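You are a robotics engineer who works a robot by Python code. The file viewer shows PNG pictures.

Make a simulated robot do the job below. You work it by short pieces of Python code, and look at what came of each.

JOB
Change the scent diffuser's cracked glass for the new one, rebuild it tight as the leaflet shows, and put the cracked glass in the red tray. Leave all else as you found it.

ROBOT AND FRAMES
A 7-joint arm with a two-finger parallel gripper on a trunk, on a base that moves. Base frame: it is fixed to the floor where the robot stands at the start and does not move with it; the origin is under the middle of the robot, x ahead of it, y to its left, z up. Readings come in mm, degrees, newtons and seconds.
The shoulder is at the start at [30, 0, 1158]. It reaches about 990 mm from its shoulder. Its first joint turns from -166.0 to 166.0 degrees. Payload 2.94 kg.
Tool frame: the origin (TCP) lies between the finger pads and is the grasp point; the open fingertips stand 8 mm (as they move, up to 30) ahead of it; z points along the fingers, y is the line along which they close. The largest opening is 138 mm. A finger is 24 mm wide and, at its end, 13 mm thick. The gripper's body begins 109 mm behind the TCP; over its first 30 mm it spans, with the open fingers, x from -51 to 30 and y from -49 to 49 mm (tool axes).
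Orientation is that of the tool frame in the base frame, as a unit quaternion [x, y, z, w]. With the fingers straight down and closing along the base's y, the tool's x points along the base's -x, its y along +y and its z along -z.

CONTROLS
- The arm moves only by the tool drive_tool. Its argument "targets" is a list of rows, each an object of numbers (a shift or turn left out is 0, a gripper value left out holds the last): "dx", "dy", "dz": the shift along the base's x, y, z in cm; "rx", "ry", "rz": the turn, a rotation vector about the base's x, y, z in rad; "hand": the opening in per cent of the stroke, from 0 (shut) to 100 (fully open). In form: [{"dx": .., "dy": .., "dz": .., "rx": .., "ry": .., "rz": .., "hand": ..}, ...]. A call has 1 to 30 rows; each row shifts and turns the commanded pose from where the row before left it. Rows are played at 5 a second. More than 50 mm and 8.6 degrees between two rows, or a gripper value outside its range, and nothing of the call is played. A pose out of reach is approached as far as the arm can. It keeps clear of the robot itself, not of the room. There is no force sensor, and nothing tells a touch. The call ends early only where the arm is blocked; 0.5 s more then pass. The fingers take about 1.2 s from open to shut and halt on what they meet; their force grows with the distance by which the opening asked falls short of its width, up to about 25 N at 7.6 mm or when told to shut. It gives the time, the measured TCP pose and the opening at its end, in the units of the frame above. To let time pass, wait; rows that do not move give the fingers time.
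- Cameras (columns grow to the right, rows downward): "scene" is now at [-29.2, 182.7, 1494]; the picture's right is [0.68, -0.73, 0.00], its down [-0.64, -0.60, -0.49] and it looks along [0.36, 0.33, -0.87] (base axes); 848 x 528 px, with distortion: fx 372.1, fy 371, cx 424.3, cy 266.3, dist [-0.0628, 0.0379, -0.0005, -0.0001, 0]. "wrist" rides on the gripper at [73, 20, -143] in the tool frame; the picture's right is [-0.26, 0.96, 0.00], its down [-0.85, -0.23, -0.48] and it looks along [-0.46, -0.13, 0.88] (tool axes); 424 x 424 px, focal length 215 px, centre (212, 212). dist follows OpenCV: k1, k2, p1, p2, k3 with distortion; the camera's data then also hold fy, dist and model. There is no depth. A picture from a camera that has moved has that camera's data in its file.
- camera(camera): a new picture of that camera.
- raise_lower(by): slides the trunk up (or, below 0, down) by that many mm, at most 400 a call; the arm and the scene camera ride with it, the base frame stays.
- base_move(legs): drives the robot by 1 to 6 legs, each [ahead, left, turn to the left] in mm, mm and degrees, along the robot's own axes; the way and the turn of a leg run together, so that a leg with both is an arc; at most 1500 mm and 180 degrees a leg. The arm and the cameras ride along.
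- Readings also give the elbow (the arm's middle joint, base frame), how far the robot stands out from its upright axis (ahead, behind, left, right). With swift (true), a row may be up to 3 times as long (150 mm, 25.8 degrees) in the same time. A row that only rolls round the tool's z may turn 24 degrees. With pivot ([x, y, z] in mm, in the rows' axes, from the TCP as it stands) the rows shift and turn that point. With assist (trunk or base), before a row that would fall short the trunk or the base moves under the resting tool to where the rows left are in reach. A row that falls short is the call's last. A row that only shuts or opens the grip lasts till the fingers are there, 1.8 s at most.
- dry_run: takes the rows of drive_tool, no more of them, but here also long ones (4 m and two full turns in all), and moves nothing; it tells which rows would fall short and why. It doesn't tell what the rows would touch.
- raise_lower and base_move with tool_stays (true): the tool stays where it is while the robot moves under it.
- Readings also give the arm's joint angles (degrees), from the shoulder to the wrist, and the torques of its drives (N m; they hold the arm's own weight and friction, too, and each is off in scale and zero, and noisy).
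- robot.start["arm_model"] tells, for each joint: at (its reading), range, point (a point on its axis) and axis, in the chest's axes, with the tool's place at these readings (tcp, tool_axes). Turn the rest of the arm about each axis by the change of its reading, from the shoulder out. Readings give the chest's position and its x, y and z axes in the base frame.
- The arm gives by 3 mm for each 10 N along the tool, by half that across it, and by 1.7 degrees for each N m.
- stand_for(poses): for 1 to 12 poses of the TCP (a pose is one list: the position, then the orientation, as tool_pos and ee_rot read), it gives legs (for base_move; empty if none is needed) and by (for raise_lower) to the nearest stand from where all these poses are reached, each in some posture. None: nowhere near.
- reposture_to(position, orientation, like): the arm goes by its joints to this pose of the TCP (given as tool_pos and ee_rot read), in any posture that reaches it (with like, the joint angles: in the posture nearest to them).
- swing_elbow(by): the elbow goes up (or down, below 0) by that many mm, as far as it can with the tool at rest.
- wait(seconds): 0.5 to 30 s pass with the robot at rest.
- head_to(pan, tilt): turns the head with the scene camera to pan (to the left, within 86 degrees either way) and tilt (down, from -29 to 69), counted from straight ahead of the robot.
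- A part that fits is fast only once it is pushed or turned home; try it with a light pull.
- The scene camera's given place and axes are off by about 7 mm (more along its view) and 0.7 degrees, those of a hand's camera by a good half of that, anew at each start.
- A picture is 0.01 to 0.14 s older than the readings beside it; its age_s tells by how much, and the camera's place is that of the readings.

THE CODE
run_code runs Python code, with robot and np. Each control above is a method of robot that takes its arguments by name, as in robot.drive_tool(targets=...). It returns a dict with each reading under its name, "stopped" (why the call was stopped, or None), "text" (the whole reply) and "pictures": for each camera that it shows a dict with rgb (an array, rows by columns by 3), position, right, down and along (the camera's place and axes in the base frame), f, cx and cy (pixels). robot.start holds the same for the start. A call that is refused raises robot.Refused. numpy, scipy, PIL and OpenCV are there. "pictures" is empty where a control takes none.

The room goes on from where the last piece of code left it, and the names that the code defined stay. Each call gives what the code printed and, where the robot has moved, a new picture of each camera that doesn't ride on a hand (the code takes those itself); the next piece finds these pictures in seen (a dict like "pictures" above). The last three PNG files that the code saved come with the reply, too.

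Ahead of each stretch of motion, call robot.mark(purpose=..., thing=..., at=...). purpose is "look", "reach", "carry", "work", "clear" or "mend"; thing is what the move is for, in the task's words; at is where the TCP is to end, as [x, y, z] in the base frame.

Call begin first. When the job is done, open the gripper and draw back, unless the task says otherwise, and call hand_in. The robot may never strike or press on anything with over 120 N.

Request:
begin()

```text
The code runs in /workdir/runs/start0.
t: 0.0
tool_pos: [206.3, 283.6, 1041.4]
ee_rot: [0.017, 1.0, -0.013, -0.011]
finger_gap: 138.1
joint angles: [-27.1, 3.9, 31.6, 127.2, -2.1, 51.5, 62.0]
joint torques: [0.0, -7.52, 0.42, -5.76, 0.12, 0.03, -0.1]
elbow: [69.4, 41.4, 1516.3]
trunk travel left (down, up): [-378.0, 76.0]
robot x, y, heading: [3.1, 2.8, -0.1]
stands out: [283.0, 283.0, 378.0, 283.0]
chest position: [0.8, 0.4, 1158.3]
chest axes: [[1.0, 0.0, 0.0], [0.0, 1.0, 0.0], [0.0, 0.0, 1.0]]
head pan, tilt: [43.2, 60.8]
at 0 s; pictures: scene
```

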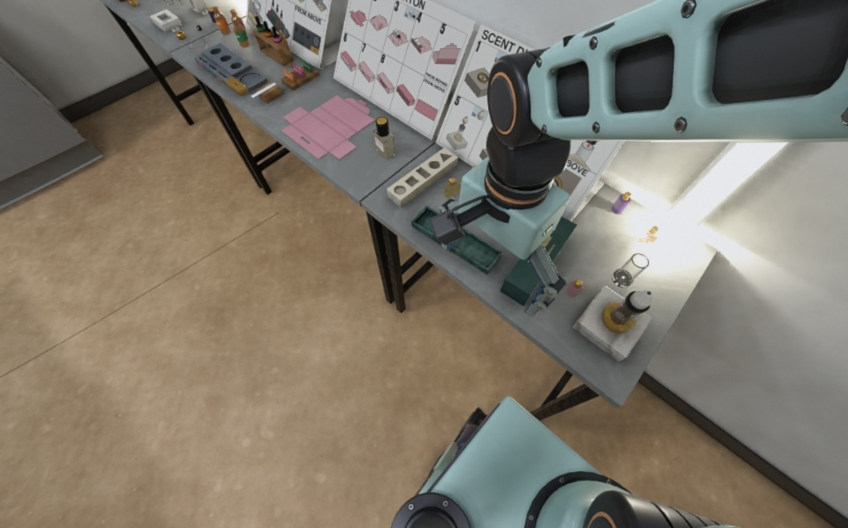

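```python
from PIL import Image
import cv2, json
print(robot.start.keys())
print(robot.start['arm_model'])
p=robot.start['pictures']['scene']
print({k:v for k,v in p.items() if k!='rgb'})
def save(img,name,scale=1,box=None):
    im=Image.fromarray(img)
    if box: im=im.crop(box)
    im=im.resize((int(im.width*scale),int(im.height*scale)),Image.LANCZOS)
    im.save(name)
save(p['rgb'],'a.png',3.5,(380,0,760,420))
r=robot.camera(camera='wrist')
w=r['pictures']['wrist']
print({k:v for k,v in w.items() if k!='rgb'})
save(w['rgb'],'w.png',2.5)
```

```text
dict_keys(['stopped', 'text', 't', 'tool_pos', 'ee_rot', 'finger_gap', 'joint angles', 'joint torques', 'elbow', 'trunk travel left (down, up)', 'robot x, y, heading', 'stands out', 'chest position', 'chest axes', 'head pan, tilt', 'pictures', 'arm_model'])
{'at': [-27.14, 3.92, 31.57, 127.2, -2.14, 51.46, 61.96], 'range': [[-164.0, 164.0], [-84.0, 118.0], [-147.0, 147.0], [2.0, 147.0], [-164.0, 164.0], [-115.0, 115.0], [-172.0, 172.0]], 'point': [[30.0, 0.0, -140.0], [30.0, 0.0, 0.0], [36.6, 3.4, 107.7], [69.6, 40.4, 357.2], [124.0, 133.0, 310.4], [213.4, 290.3, 155.8], [211.7, 288.5, 85.8]], 'axis': [[0.0, 0.0, -1.0], [-0.4562, 0.8899, 0.0], [0.0609, 0.0312, 0.9977], [-0.8535, 0.5199, 0.0358], [0.3754, 0.6611, -0.6496], [-0.8664, 0.4994, 0.0075], [-0.0236, -0.0261, -0.9994]], 'slides': [False, False, False, False, False, False, False], 'tcp': [207.0, 283.2, -116.1], 'tool_axes': [[-0.9992, 0.0336, 0.0228], [0.0329, 0.9991, -0.0268], [-0.0236, -0.0261, -0.9994]]}
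{'position': array([ -29.2,  182.7, 1494. ]), 'right': array([ 0.6841, -0.7294,  0.    ]), 'down': array([-0.6369, -0.5973, -0.4873]), 'along': array([ 0.3555,  0.3334, -0.8732]), 'f': 372.1, 'cx': 424.3, 'cy': 266.3, 'fy': 371.0, 'dist': array([-0.0628,  0.0379, -0.0005, -0.0001,  0.    ]), 'model': 'radial', 'age_s': 0.071}
{'position': array([ 139.2,  309.6, 1184.5]), 'right': array([ 0.2937,  0.9554, -0.0316]), 'down': array([ 0.8519, -0.2466,  0.4619]), 'along': array([ 0.4335, -0.1626, -0.8864]), 'f': 214.7, 'cx': 212.0, 'cy': 212.0, 'age_s': 0.066}
at 0 s; pictures: a.png, w.png
```

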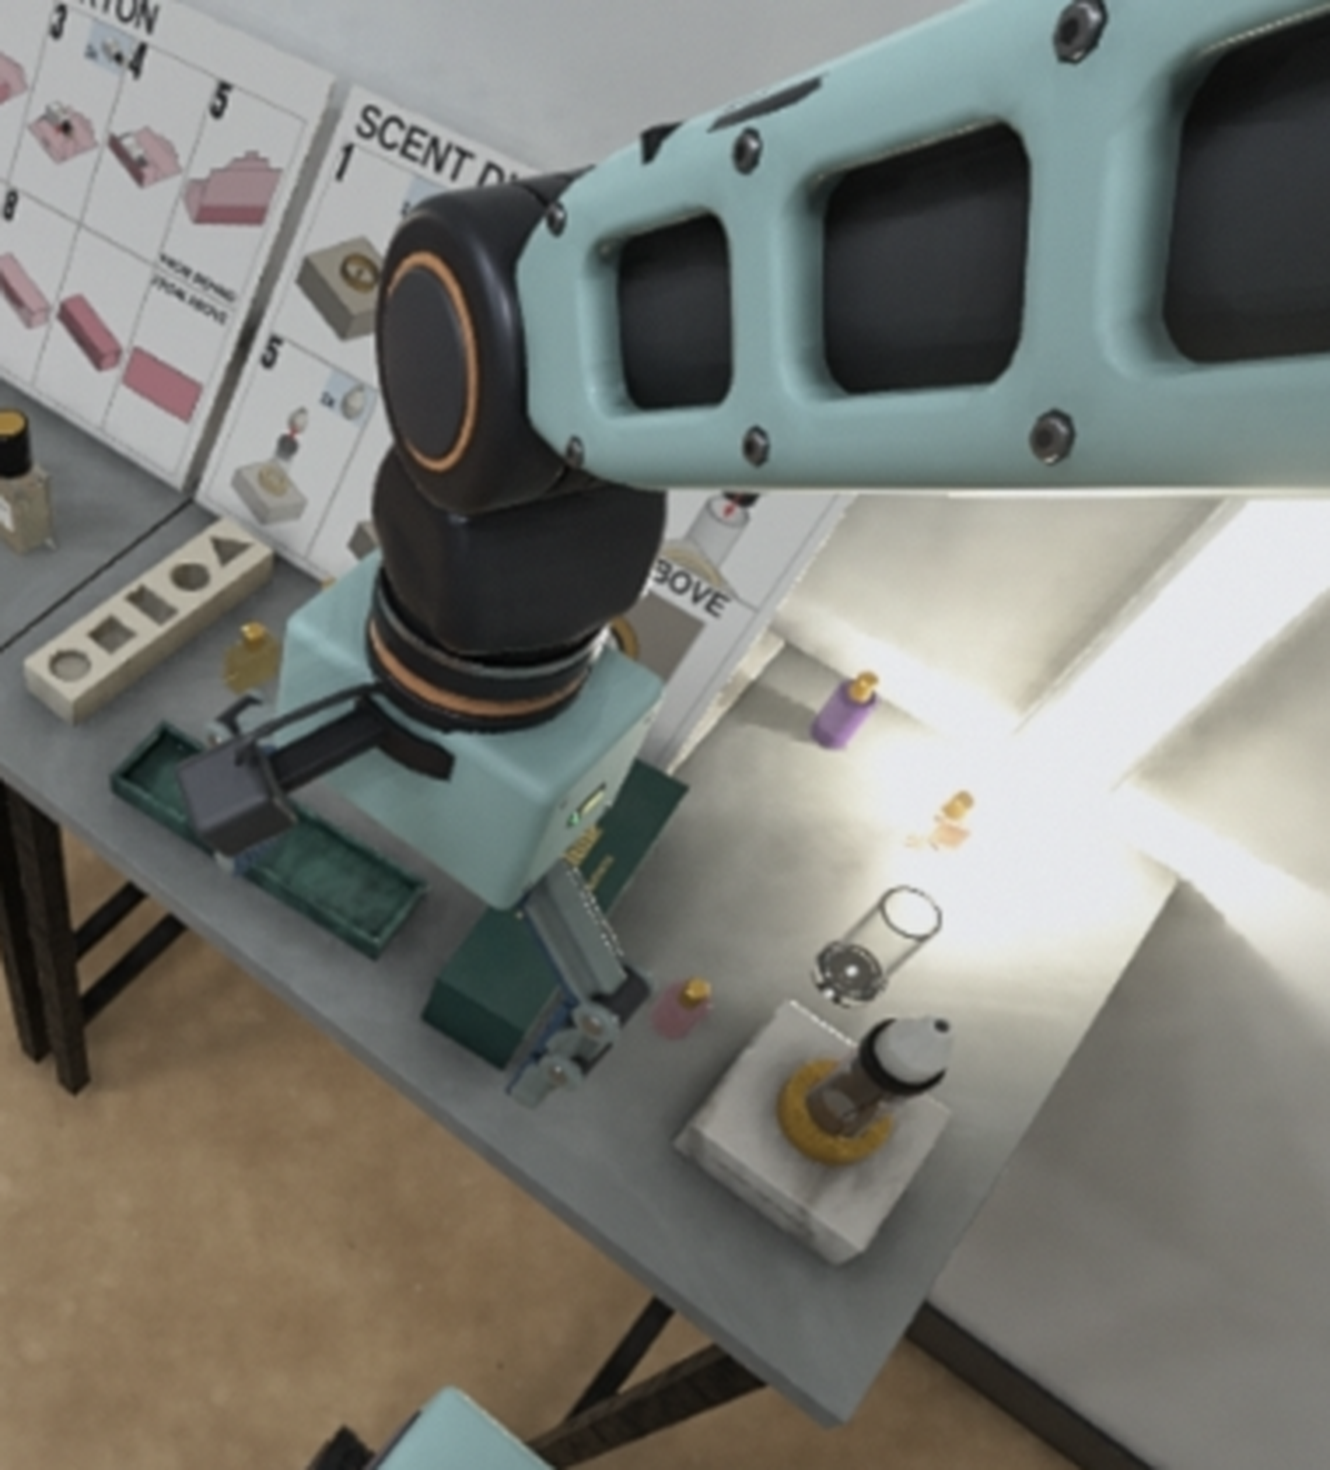

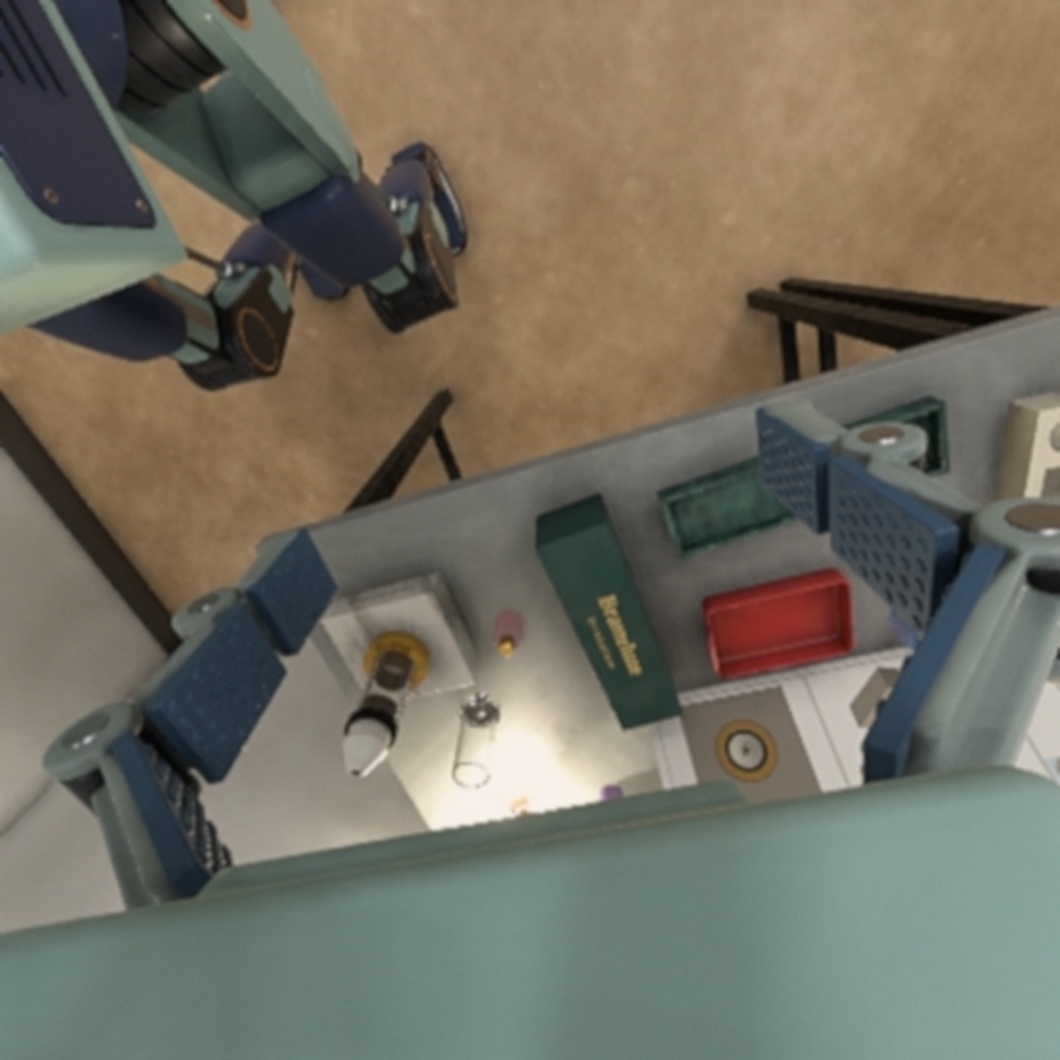

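```python
from scipy.spatial.transform import Rotation as R
def ray(c,u,v):
    fy=c.get('fy',c['f'])
    if 'dist' in c:
        K=np.array([[c['f'],0,c['cx']],[0,fy,c['cy']],[0,0,1]])
        x,y=cv2.undistortPoints(np.array([[[u,v]]],float),K,np.array(c['dist'],float))[0,0]
    else:
        x,y=(u-c['cx'])/c['f'],(v-c['cy'])/fy
    d=x*np.array(c['right'])+y*np.array(c['down'])+np.array(c['along'])
    return np.array(c['position'],float),d/np.linalg.norm(d)
def onz(c,u,v,z):
    o,d=ray(c,u,v); return o+d*(z-o[2])/d[2]
def proj(c,P):
    P=np.atleast_2d(np.array(P,float))-c['position']
    X=np.c_[P@c['right'],P@c['down'],P@c['along']]
    fy=c.get('fy',c['f'])
    K=np.array([[c['f'],0,c['cx']],[0,fy,c['cy']],[0,0,1]])
    return cv2.projectPoints(X,np.zeros(3),np.zeros(3),K,np.array(c.get('dist',np.zeros(5)),float))[0][:,0]
def tri(*obs):
    A=np.zeros((3,3));b=np.zeros(3);rs=[]
    for c,u,v in obs:
        o,d=ray(c,u,v);M=np.eye(3)-np.outer(d,d);A+=M;b+=M@o;rs.append((o,M))
    P=np.linalg.solve(A,b)
    return P.round(1),[round(float(np.linalg.norm(M@(P-o))),1) for o,M in rs]
S0=p;W0=w
def s(x,y): return (S0,380+x/3.5,y/3.5)
def ww(x,y): return (W0,x/2.5,y/2.5)
print('tip',tri(s(941,1027),ww(355,772)))
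print('newglass top',tri(s(911,912),ww(471,774)))
print('newglass bot',tri(s(851,971),ww(481,712)))
print('pink top',tri(s(698,988),ww(506,650)))
print('block corner',tri(s(790,1002),ww(474,686)))
print('block corner',tri(s(677,1140),ww(438,573)))
print('tray corner',tri(s(378,945),ww(658,492)))
print('box corner',tri(s(688,787),ww(624,729)))
save(S0['rgb'],'a.png',8,(560,230,680,370))
save(W0['rgb'],'w.png',7,(110,210,230,335))
```

```text
tip (array([422.7,  82.3, 925.7]), [2.7, 2.7])
newglass top (array([549.6, 114.6, 838.3]), [3.4, 3.4])
newglass bot (array([551.2, 114.8, 759.2]), [3.9, 3.9])
pink top (array([443.6, 182. , 800.9]), [3.8, 3.8])
block corner (array([480.4, 135.8, 794.6]), [2.0, 2.0])
block corner (array([366.9, 138.4, 770.4]), [5.5, 5.5])
tray corner (array([322.2, 340.2, 817.8]), [7.3, 7.3])
box corner (array([569.8, 264.9, 800.2]), [2.9, 2.9])
at 0 s; pictures: a.png, w.png
```

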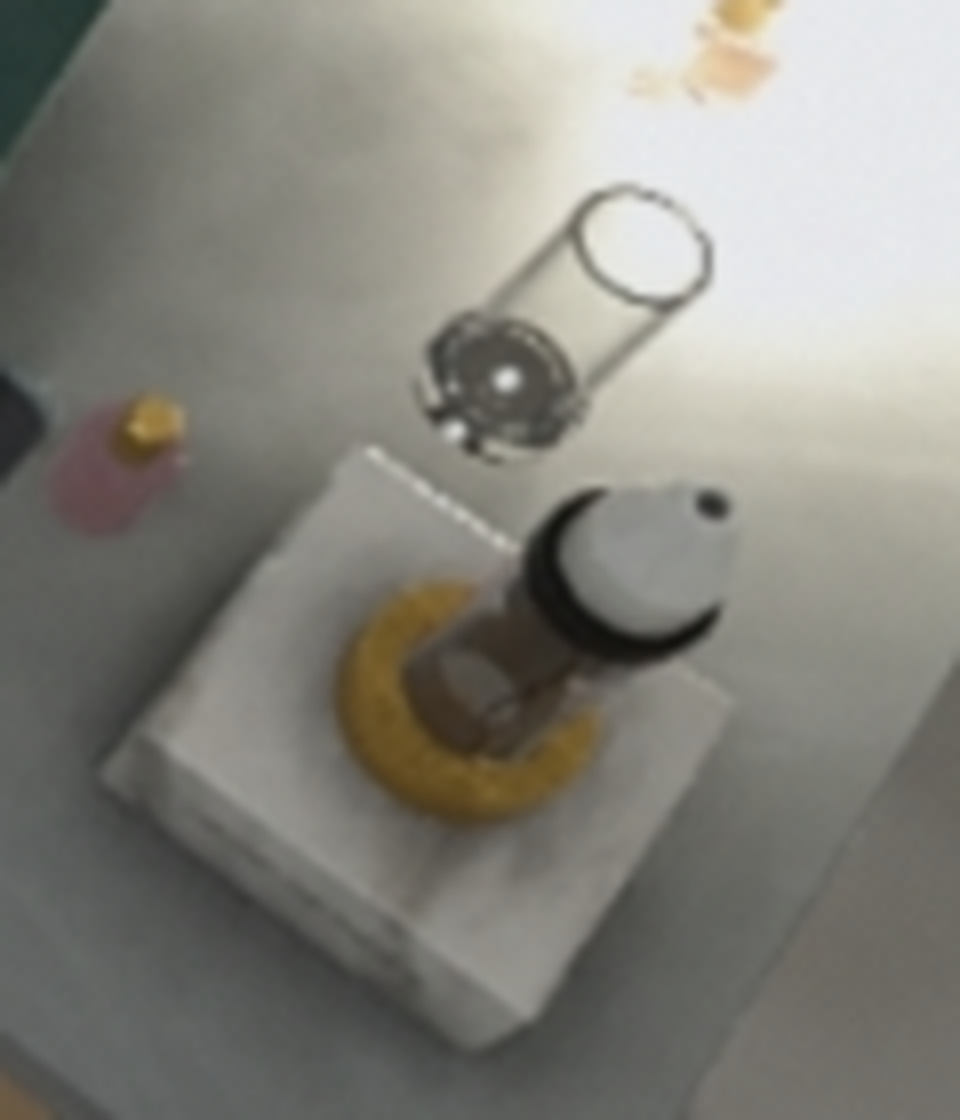

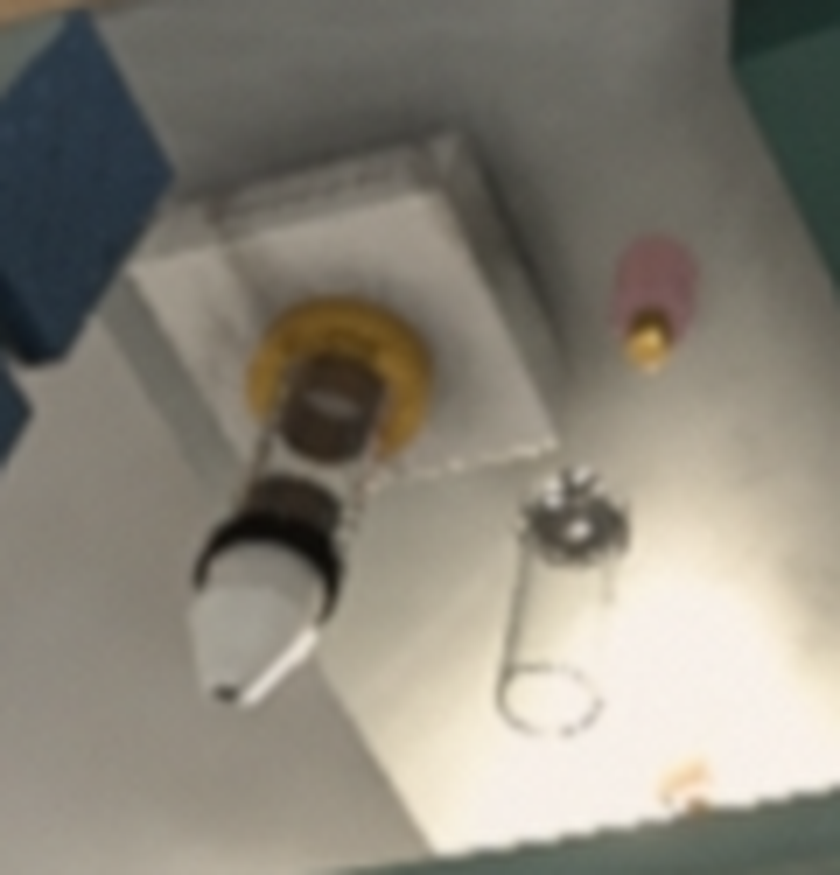

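```python
state={'pos':np.array(robot.start['tool_pos'],float),'rot':R.from_quat(robot.start['ee_rot']),'hand':100}
def upd(r,show=True):
    state['pos']=np.array(r['tool_pos'],float);state['rot']=R.from_quat(r['ee_rot']);state['last']=r
    if show:
        M=state['rot'].as_matrix()
        print('t',r['t'],'pos',r['tool_pos'],'x',M[:,0].round(3),'z',M[:,2].round(3),'gap',r['finger_gap'],'stopped',r['stopped'])
        print('   q',r['joint angles'],'tau',r['joint torques'])
    return r
DOWN=R.from_matrix(np.array([[-1,0,0],[0,1,0],[0,0,-1]],float).T)
def ori(yaw=0,pitch=0):
    # yaw about base z (deg, ccw from above); pitch>0 tips the fingers forward (toward +x at yaw 0)
    return R.from_euler('z',yaw,degrees=True)*R.from_euler('y',-pitch,degrees=True)*DOWN
def rows_for(wps,start=None):
    p0,r0,h0=start if start else (state['pos'],state['rot'],state['hand'])
    rows=[]
    for w in wps:
        p1=np.array(w.get('p',p0),float);r1=w.get('r',r0);h1=w.get('h',h0)
        dv=(r1*r0.inv()).as_rotvec();dp=p1-p0
        n=max(1,int(np.ceil(np.linalg.norm(dp)/w.get('v',40))),int(np.ceil(np.degrees(np.linalg.norm(dv))/w.get('w',8))),w.get('n',1))
        for i in range(n):
            row=dict(dx=dp[0]/n/10,dy=dp[1]/n/10,dz=dp[2]/n/10,rx=dv[0]/n,ry=dv[1]/n,rz=dv[2]/n)
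            row={k:float(v) for k,v in row.items()}
            if 'h' in w: row['hand']=float(h0+(h1-h0)*(i+1)/n)
            rows.append(row)
        p0,r0,h0=p1,r1,h1
    return rows,(p0,r0,h0)
def go(*wps,**kw):
    rows,end=rows_for(wps)
    assert len(rows)<=30,len(rows)
    r=robot.drive_tool(targets=rows,**kw);state['hand']=end[2];state['cmd']=end
    upd(r);print('   err',(state['pos']-end[0]).round(1),np.degrees((state['rot']*end[1].inv()).as_rotvec()).round(1))
    return r
def dry(*wps):
    rows,end=rows_for(wps)
    print(robot.dry_run(targets=rows)['text'])
def cam(n): return robot.camera(camera=n)['pictures'][n]
dry(dict(p=[370,82,1020],r=ori(0)))
robot.mark(purpose='reach',thing="scent diffuser's cap",at=[370,82,1020])
r=go(dict(p=[370,82,1020],r=ori(0)))
robot.mark(purpose='look',thing='leaflet',at=[370,82,1020])
r=upd(robot.head_to(pan=15,tilt=45))
S1=cam('scene');W1=cam('wrist')
print({k:v for k,v in S1.items() if k!='rgb'})
save(W1['rgb'],'w.png',2.5)
```

```text
every row is in reach
t 1.9 pos [372.9, 79.8, 1021.9] x [-1.     0.002  0.008] z [-0.008  0.    -1.   ] gap 138.1 stopped None
   q [-2.9, 7.1, 10.6, 126.6, -1.6, 46.9, 14.6] tau [-0.15, -9.4, 0.46, -5.38, 0.07, -0.09, -0.08]
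   err [ 2.9 -2.2  1.9] [ 0.   0.5 -0.1]
t 3.2 pos [372.4, 80.3, 1022.0] x [-1.     0.     0.006] z [-0.006 -0.002 -1.   ] gap 138.1 stopped None
   q [-3.1, 6.9, 10.6, 126.8, -1.9, 46.8, 15.1] tau [0.05, -8.98, 0.28, -5.77, 0.11, -0.01, -0.09]
{'position': array([   4.1,  157.7, 1515.9]), 'right': array([ 0.26  , -0.9656,  0.    ]), 'down': array([-0.6823, -0.1837, -0.7076]), 'along': array([ 0.6833,  0.184 , -0.7066]), 'f': 372.1, 'cx': 424.3, 'cy': 266.3, 'fy': 371.0, 'dist': array([-0.0628,  0.0379, -0.0005, -0.0001,  0.    ]), 'model': 'radial', 'age_s': 0.087}
at 3 s; pictures: scene, w.png
```

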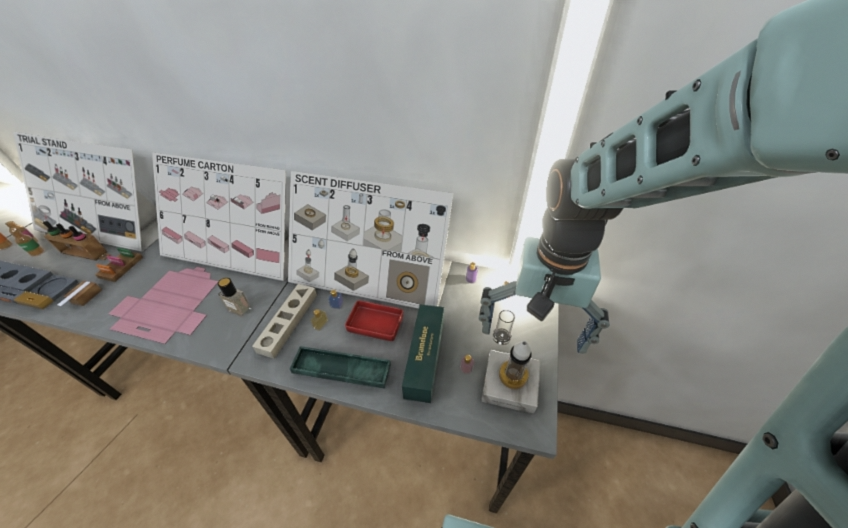

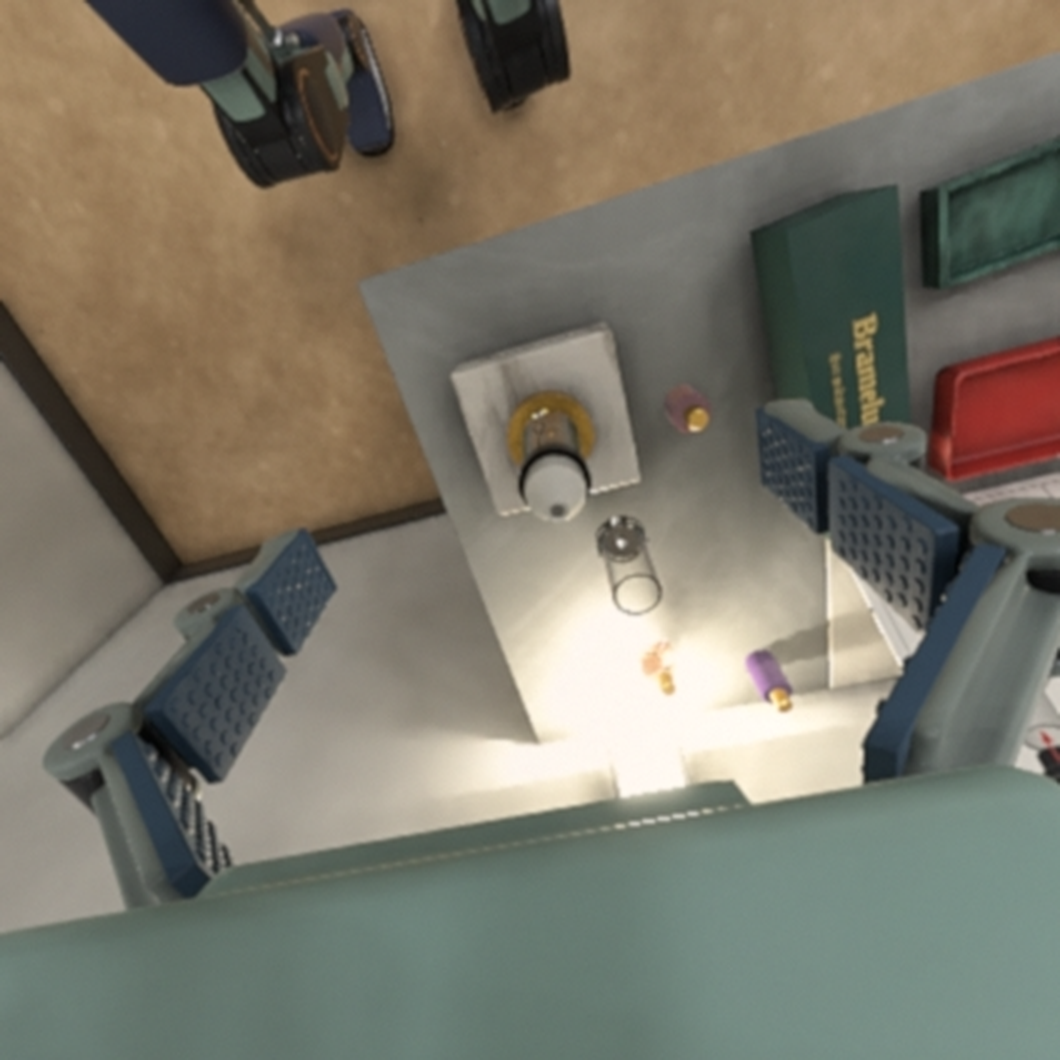

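```python
def avg(n,k=8):
    cs=[cam(n) for i in range(k)]
    c=dict(cs[0]);c['rgb']=np.mean([x['rgb'].astype(float) for x in cs],0).round().astype(np.uint8)
    c['sd']=np.std([x['rgb'].astype(float) for x in cs],0).mean()
    return c
S1=avg('scene');print(S1['sd'])
save(S1['rgb'],'a.png',8,(282,165,462,310))
save(S1['rgb'],'b.png',9,(450,295,560,420))
save(W1['rgb'],'w.png',8,(170,120,290,255))
```

```text
0.6906296681255201
at 3 s; pictures: a.png, b.png, w.png
```

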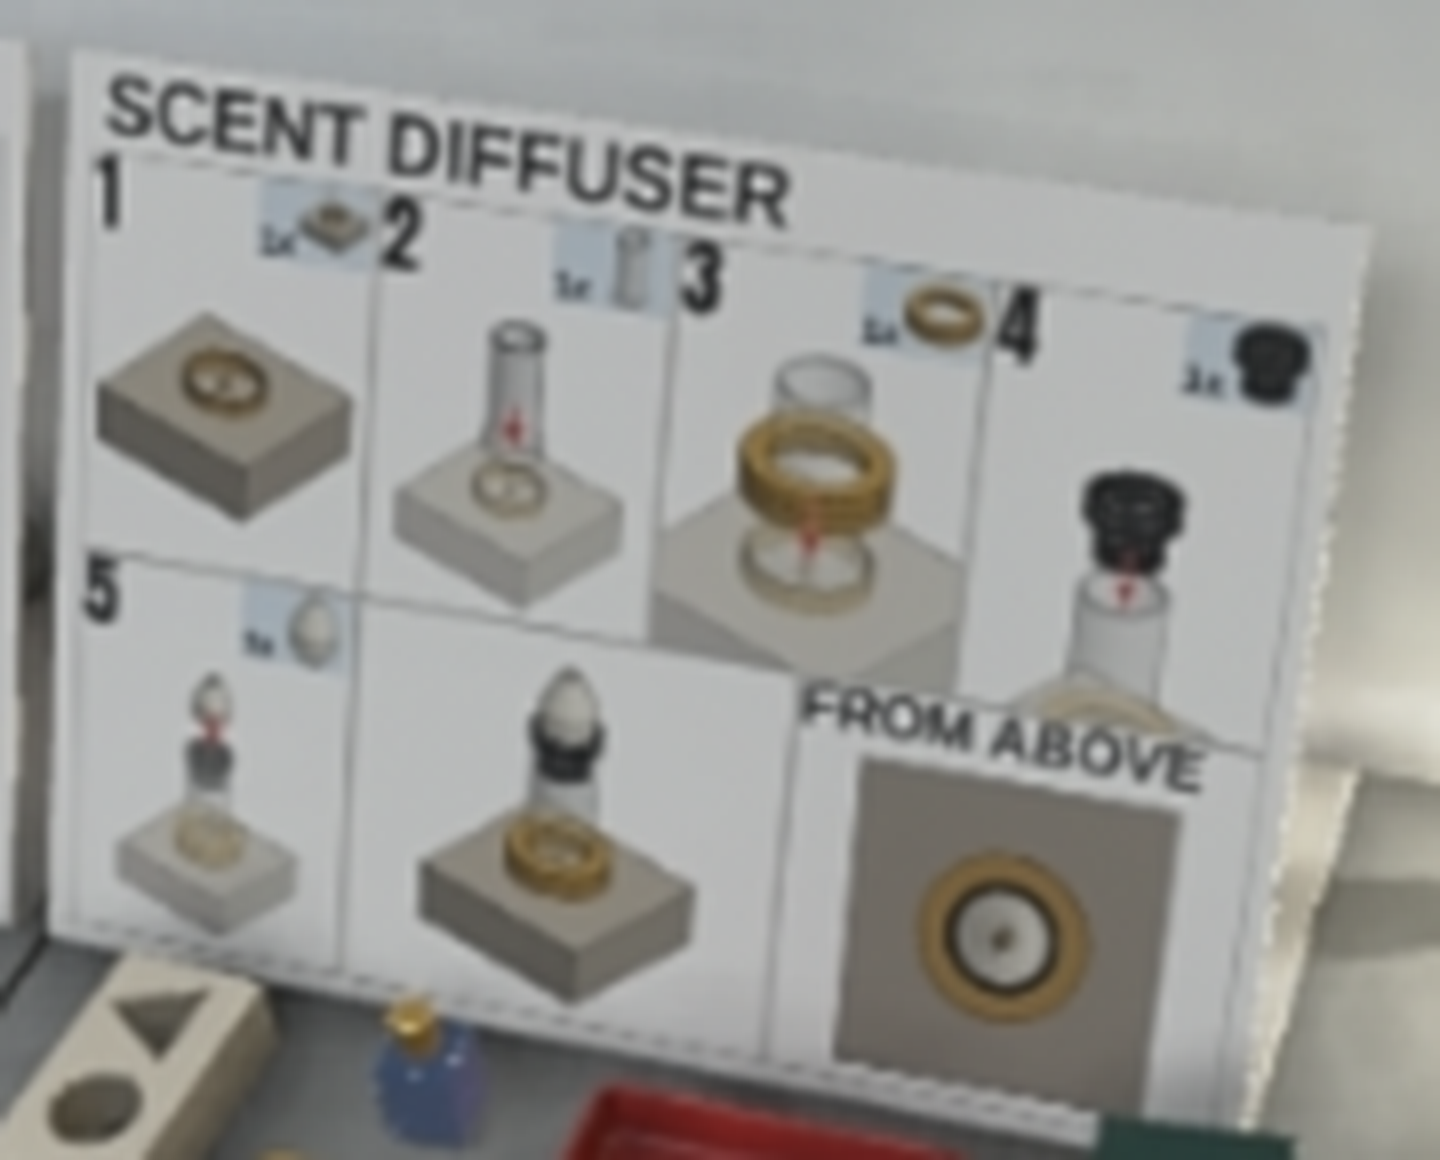

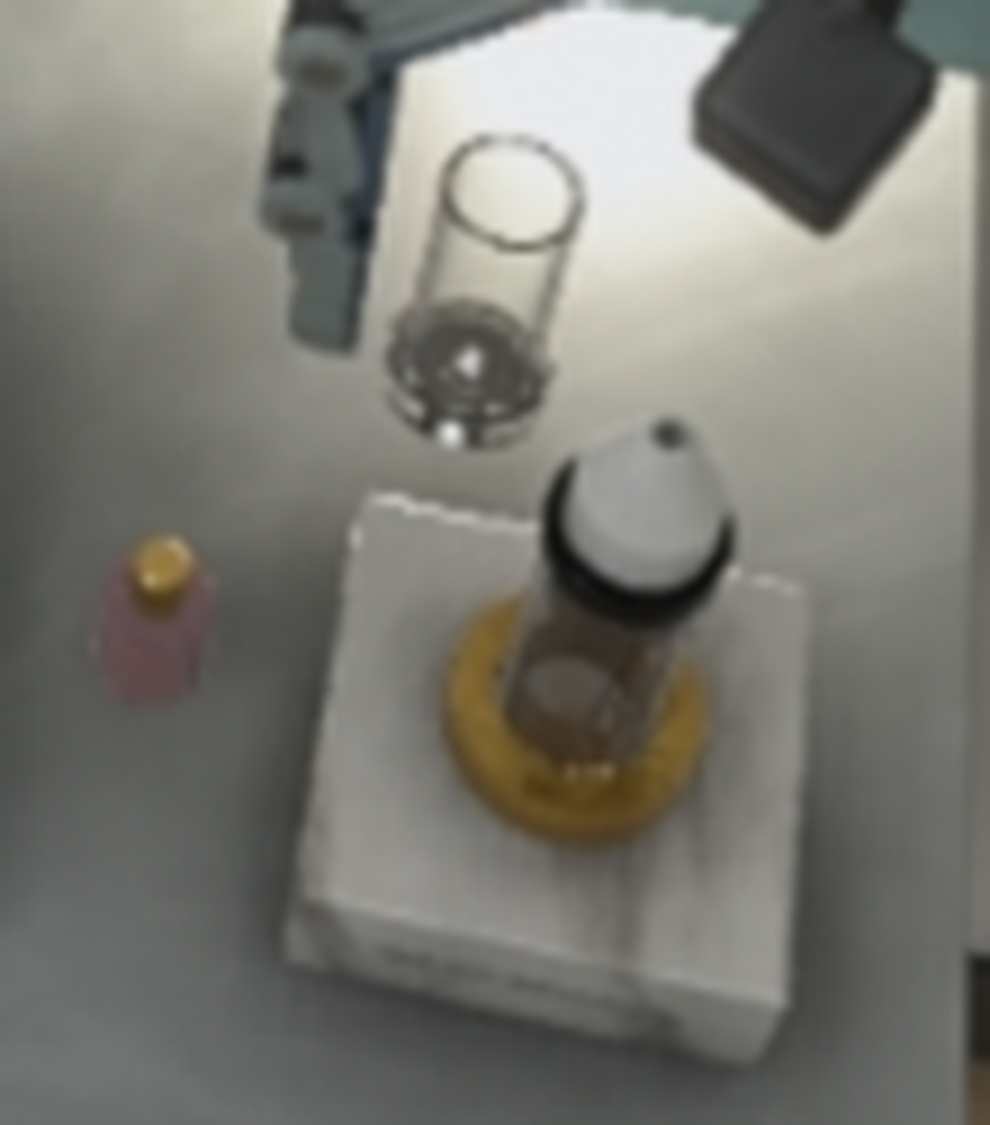

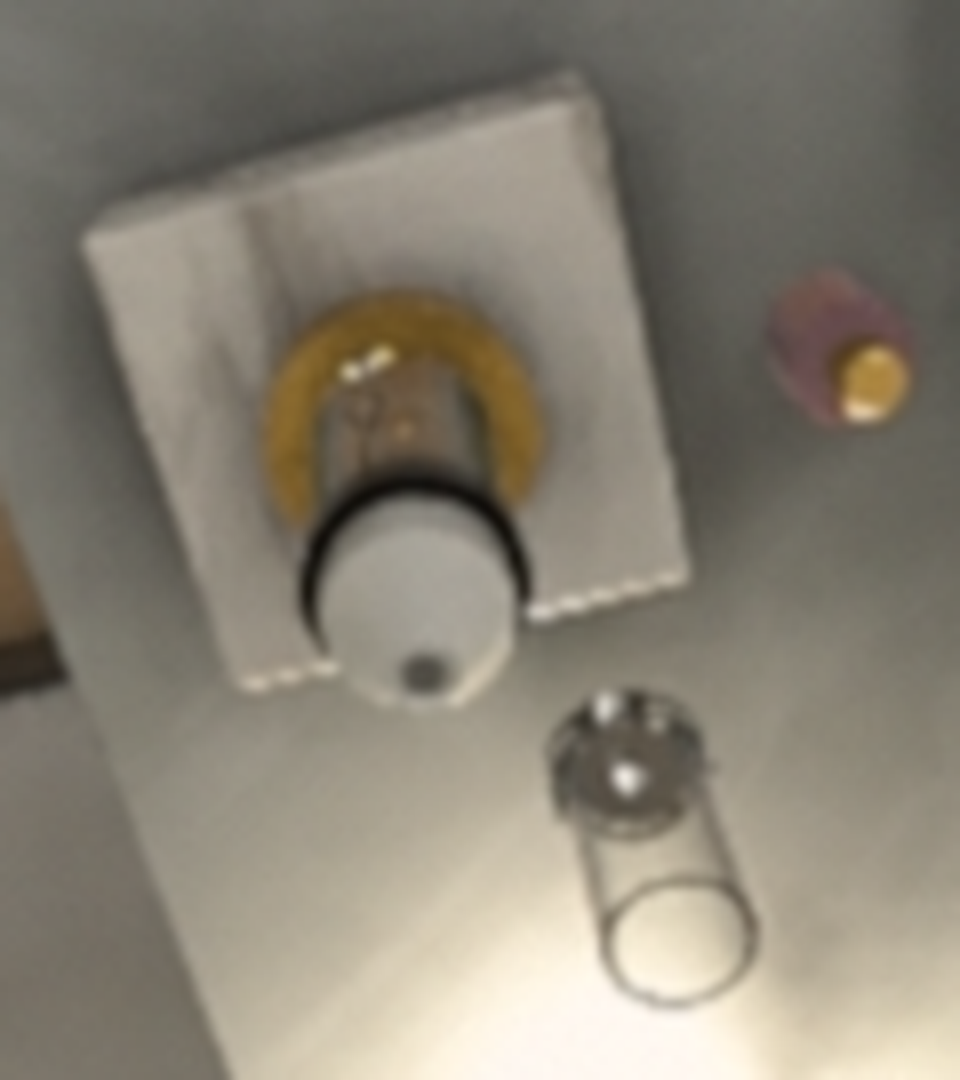

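```python
def Z(c,box,sc): return lambda x,y:(c,box[0]+x/sc,box[1]+y/sc)
s0=Z(S0,(560,230),8);w0=Z(W0,(110,210),7);s1=Z(S1,(450,295),9);w1=Z(W1,(170,120),8)
F={'tip':[s0(712,503),w0(226,693),s1(669,433),w1(424,674)],
'ngtop':[s0(642,245),w0(551,699),s1(513,192),w1(680,943)],
'pink':[s0(155,421),w0(649,345),s1(163,565),w1(874,382)],
'cFL':[s0(366,446),w0(557,445),s1(370,493),w1(691,579)],
'cFR':[s0(736,700),s1(808,586),w1(243,690)],
'cNR':[s0(533,1020),w0(128,268),s1(789,1000),w1(82,243)],
'cNL':[s0(148,735),w0(432,190),s1(308,898),w1(580,98)],
'ngbot':[s0(507,378),w0(578,529),s1(470,360),w1(627,776)]}
for k,v in F.items():
    print(k,tri(*v),'| wrist only',tri(*[o for o in v if 'dist' not in o[0]]) if sum('dist' not in o[0] for o in v)>1 else None)
W1=avg('wrist',6)
save(W1['rgb'],'w.png',6,(270,130,424,330))
save(W1['rgb'],'w2.png',6,(0,190,160,380))
save(S1['rgb'],'b.png',8,(465,230,625,370))
```

```text
tip (array([422.6,  81.2, 926.2]), [4.0, 2.6, 4.3, 3.9]) | wrist only (array([419.9,  81.8, 924.5]), [0.8, 0.8])
ngtop (array([548.6, 113.8, 838.5]), [4.2, 2.0, 4.4, 4.2]) | wrist only (array([543.6, 115.2, 839.5]), [0.7, 0.7])
pink (array([439.3, 181.3, 805. ]), [4.4, 4.8, 5.4, 3.9]) | wrist only (array([437.1, 183. , 800.7]), [0.3, 0.3])
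cFL (array([477.2, 135.6, 797.9]), [3.8, 3.8, 5.4, 3.7]) | wrist only (array([474.3, 137.1, 795.9]), [0.0, 0.0])
cFR (array([458.9,  34.2, 830.9]), [3.3, 4.2, 1.1]) | wrist only None
cNR (array([367. ,  27.4, 801.4]), [4.0, 5.0, 6.0, 3.6]) | wrist only (array([365.2,  26.4, 794.5]), [1.0, 1.0])
cNL (array([366. , 134. , 800.5]), [4.7, 4.6, 5.1, 3.2]) | wrist only (array([364.5, 134.1, 794. ]), [0.7, 0.7])
ngbot (array([547.9, 113.9, 763.6]), [4.8, 2.7, 5.4, 5.6]) | wrist only (array([543.7, 115.1, 762.7]), [1.7, 1.7])
at 3 s; pictures: w.png, w2.png, b.png
```

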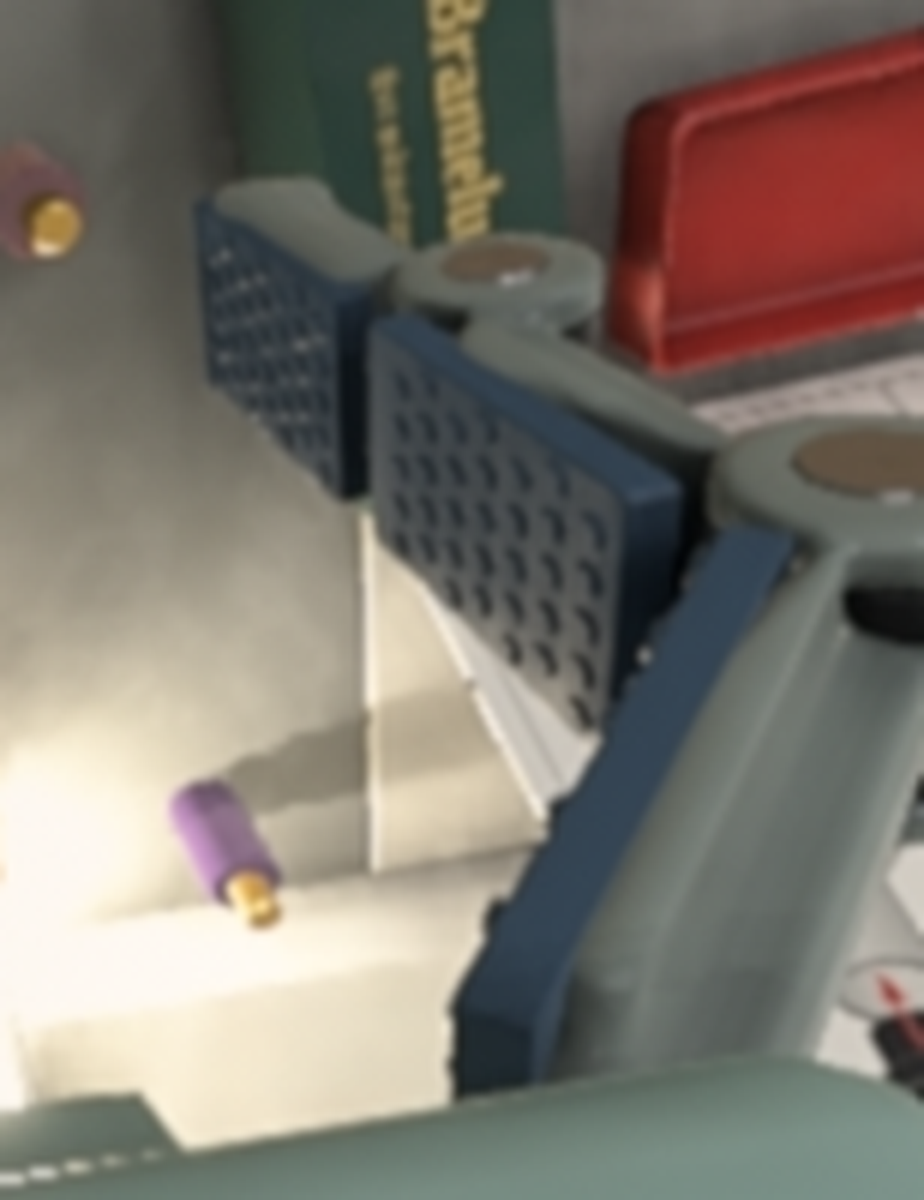

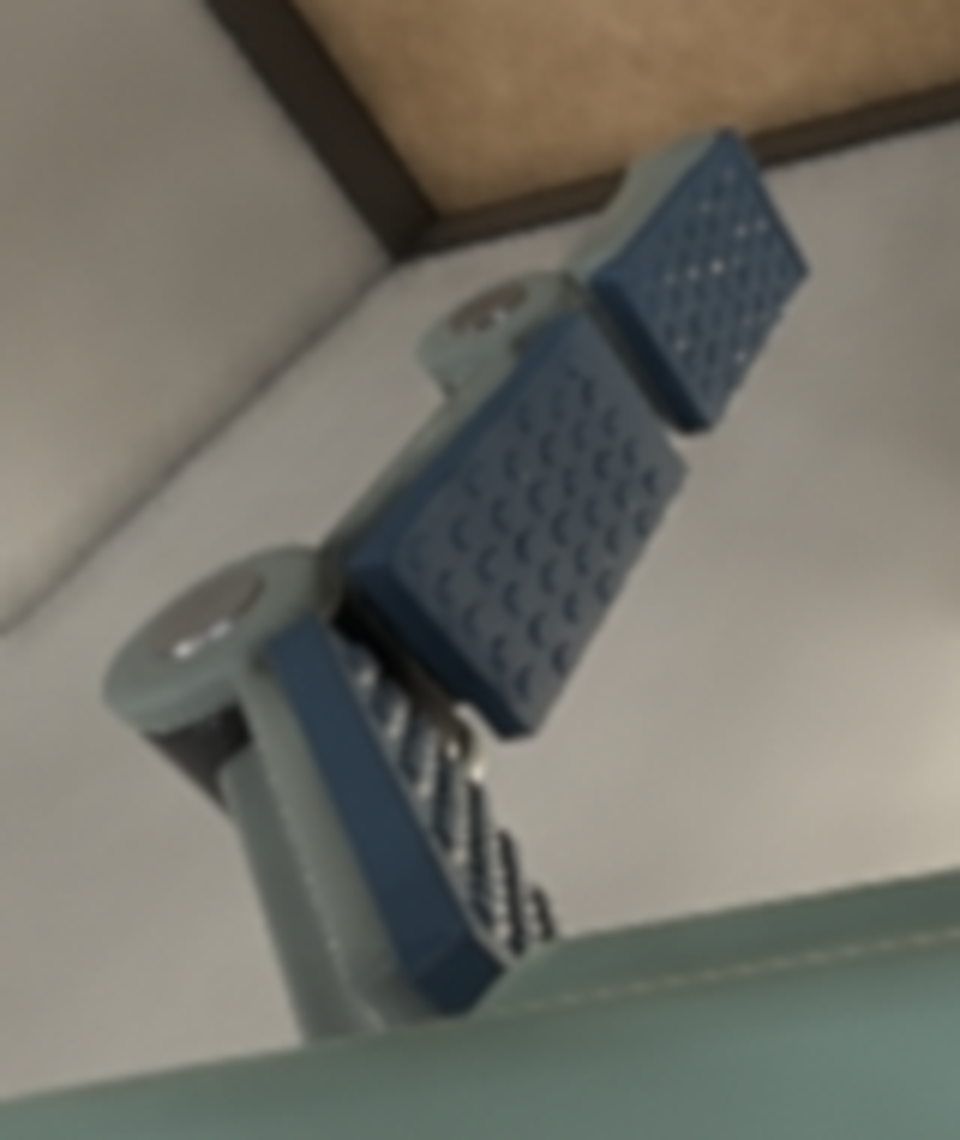

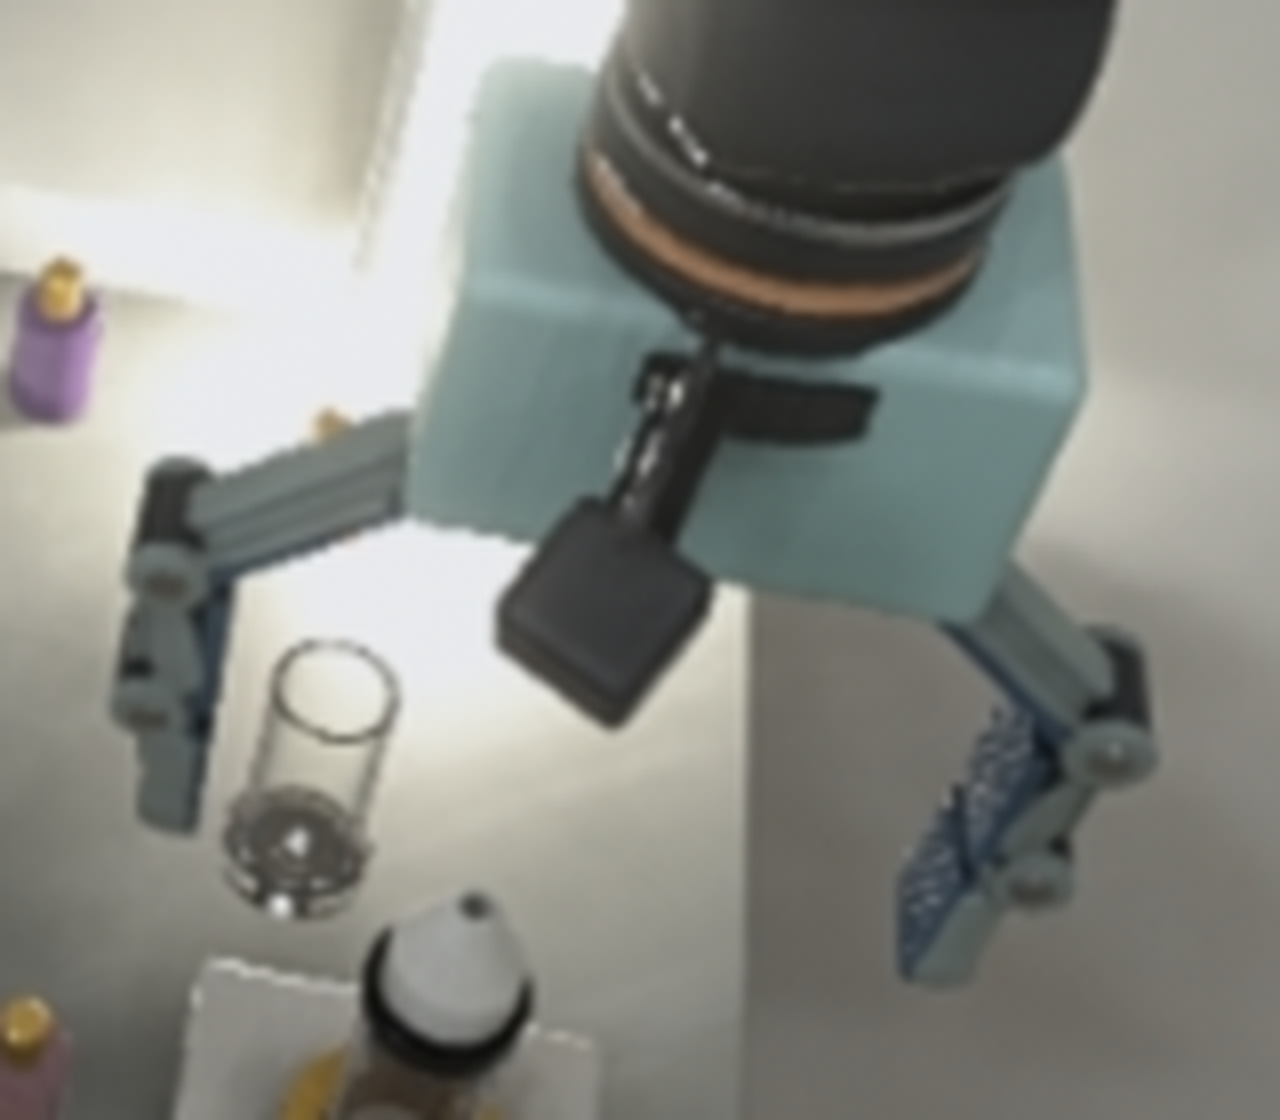

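```python
from scipy.optimize import least_squares
def camR(c): return np.array([c['right'],c['down'],c['along']],float).T
r=robot.camera(camera='wrist');print({k:v for k,v in r.items() if k not in('pictures','text')})
T1=(state['pos'],state['rot']);T0=(np.array(robot.start['tool_pos']),R.from_quat(robot.start['ee_rot']))
for c,T in((W0,T0),(W1,T1)):
    print(T[1].inv().apply(c['position']-T[0]).round(2),(T[1].inv().as_matrix()@camR(c)).T.round(4).tolist())
WT=dict(W1);WT['position']=T1[1].inv().apply(W1['position']-T1[0]);M=T1[1].inv().as_matrix()@camR(W1);WT['right'],WT['down'],WT['along']=M.T
for P in([12,69,8],[-12,69,8],[12,-69,8],[-12,-69,8]): print(P,proj(WT,P).round(1))
def ony(c,u,v,y):
    o,d=ray(c,u,v);return o+d*(y-o[1])/d[1]
fr=Z(WT,(270,130),6);fl=Z(WT,(0,190),6)
for o in[fr(197,203),fr(208,383),fr(335,303),fr(340,497),fr(370,330),fr(622,497),fr(590,735)]: print(ony(*o,69).round(1))
for o in[fl(735,130),fl(810,268),fl(610,280),fl(708,428),fl(590,312),fl(688,465),fl(385,575),fl(530,735)]: print(ony(*o,-69).round(1))
```

```text
{'stopped': None, 'taken': ''}
[  71.02   19.94 -142.18] [[-0.2614, 0.9653, 0.0005], [-0.8497, -0.2298, -0.4744], [-0.4578, -0.1245, 0.8803]]
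[  71.36   19.41 -142.81] [[-0.2649, 0.9643, -0.0008], [-0.8475, -0.233, -0.477], [-0.4602, -0.1256, 0.8789]]
[12, 69, 8] [[300.6 165.6]]
[-12, 69, 8] [[303.  195.2]]
[12, -69, 8] [[124.5 210.7]]
[-12, -69, 8] [[137.3 234.8]]
[14.7 69.   3.2]
[-9. 69.  4.]
[ 15.1  69.  -30.8]
[ -5.9  69.  -30.9]
[ 15.   69.  -37.3]
[ 16.5  69.  -70.3]
[ -4.3  69.  -69.4]
[ 12.9 -69.    4.7]
[ -9.7 -69.    4.9]
[ 13.9 -69.  -30.3]
[ -7.9 -69.  -29.7]
[ 13.4 -69.  -35.4]
[ -8.  -69.  -35.5]
[ 13.5 -69.  -70.1]
[ -7.4 -69.  -69.4]
at 3 s; pictures: none, as the robot has not moved
```

```python
def corr(c,x):
    d=dict(c);Rc=camR(c)
    U,_,Vt=np.linalg.svd(Rc);Rc=U@Vt
    d['position']=np.array(c['position'],float)+Rc@x[:3]
    Rn=Rc@R.from_rotvec(np.radians(x[3:6])).as_matrix()
    d['right'],d['down'],d['along']=Rn.T
    return d
F['cFR']=[s1(808,586),w1(243,690)]
WT['position']=np.array([71.2,19.7,-142.5])
padobs=[(fr(197,203),1,1,0),(fr(208,383),-1,1,0),(fr(335,303),1,1,1),(fr(340,497),-1,1,1),(fr(622,497),1,1,2),(fr(590,735),-1,1,2),
(fl(735,130),1,-1,0),(fl(810,268),-1,-1,0),(fl(610,280),1,-1,1),(fl(708,428),-1,-1,1),(fl(385,575),1,-1,2),(fl(530,735),-1,-1,2)]
def BA(F,verbose=True):
    keys=list(F);P0=np.array([tri(*F[k])[0] for k in keys])
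    def res(x):
        xw,xs=x[:6],x[6:12];pad=x[12:18];P=x[18:].reshape(-1,3)
        e=[xw[:3]/2.5,xw[3:]/0.3,xs[:3]/5,xs[3:]/0.5,[(pad[3]-7)/1.5]]
        cache={}
        def C(c):
            if id(c) not in cache: cache[id(c)]=corr(c,xs if 'dist' in c else xw)
            return cache[id(c)]
        for (c,u,v),sx,sy,i in padobs:
            e.append((proj(C(c),[sx*pad[i],sy*69,pad[3+i]])[0]-[u,v])/0.8)
        for k,p in zip(keys,P):
            for c,u,v in F[k]: e.append((proj(C(c),p)[0]-[u,v])/0.5)
        return np.concatenate(e)
    s=least_squares(res,np.r_[np.zeros(12),11,11,11,7,-28,-68,P0.ravel()],loss='soft_l1')
    if verbose:
        print('wrist',s.x[:6].round(2),'scene',s.x[6:12].round(2),'pad',s.x[12:18].round(1),'rms',np.sqrt(np.mean(s.fun**2)).round(2))
        for k,p in zip(keys,s.x[18:].reshape(-1,3)): print(k,p.round(1))
    return s.x[:6],s.x[6:12],dict(zip(keys,s.x[18:].reshape(-1,3)))
XW,XS,PT=BA(F)
def cc(c): return corr(c,XS if 'dist' in c else XW)
from PIL import ImageDraw
def circ(x,y,z,r,n=72):
    a=np.linspace(0,2*np.pi,n+1);return np.c_[x+r*np.cos(a),y+r*np.sin(a),np.full(n+1,z)]
def overlay(c,curves,box,sc,name=None,raw=False,gain=1):
    im=Image.fromarray(np.clip(c['rgb'].astype(float)*gain,0,255).astype(np.uint8)).crop(box);im=im.resize((int(im.width*sc),int(im.height*sc)),Image.BICUBIC)
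    d=ImageDraw.Draw(im);k=c if raw else cc(c)
    cols=['red','lime','cyan','yellow','magenta','orange','blue','white']
    for i,cv in enumerate(curves):
        uv=(proj(k,cv)-box[:2])*sc
        if len(uv)==1: d.ellipse([uv[0,0]-2,uv[0,1]-2,uv[0,0]+2,uv[0,1]+2],fill=cols[i%8])
        else: d.line([tuple(q) for q in uv],fill=cols[i%8],width=1)
    if name: im.save(name)
    return im
def hcat(ims,name):
    W=sum(i.width for i in ims);H=max(i.height for i in ims);o=Image.new('RGB',(W,H));x=0
    for i in ims:o.paste(i,(x,0));x+=i.width
    o.save(name)
ax,ay=PT['tip'][:2]
cur=[circ(ax,ay,797,31),circ(ax,ay,810,31),circ(ax,ay,880,21),circ(ax,ay,890,21),circ(ax,ay,905,17),circ(ax,ay,925,4)]
hcat([overlay(S1,cur,(490,335,545,400),12),overlay(W0,cur,(130,245,180,315),12)],'a.png')
hcat([overlay(S0,cur,(595,280,660,340),12),overlay(W1,cur,(195,150,245,215),12)],'b.png')
```

```text
wrist [0.14 2.04 4.65 0.23 0.08 0.35] scene [-1.74  1.09 -4.16 -0.21 -0.26  0.44] pad [ 11.1  10.6  10.4   6.8 -26.5 -65.8] rms 0.8
tip [422.8  81.1 919.7]
ngtop [546.  114.4 835. ]
pink [439.9 182.5 797.2]
cFL [477.4 136.3 790.4]
cFR [479.2  27.4 787.4]
cNR [367.6  26.4 789.7]
cNL [367.1 134.7 789.4]
ngbot [546.3 114.6 758.2]
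at 3 s; pictures: a.png, b.png
```

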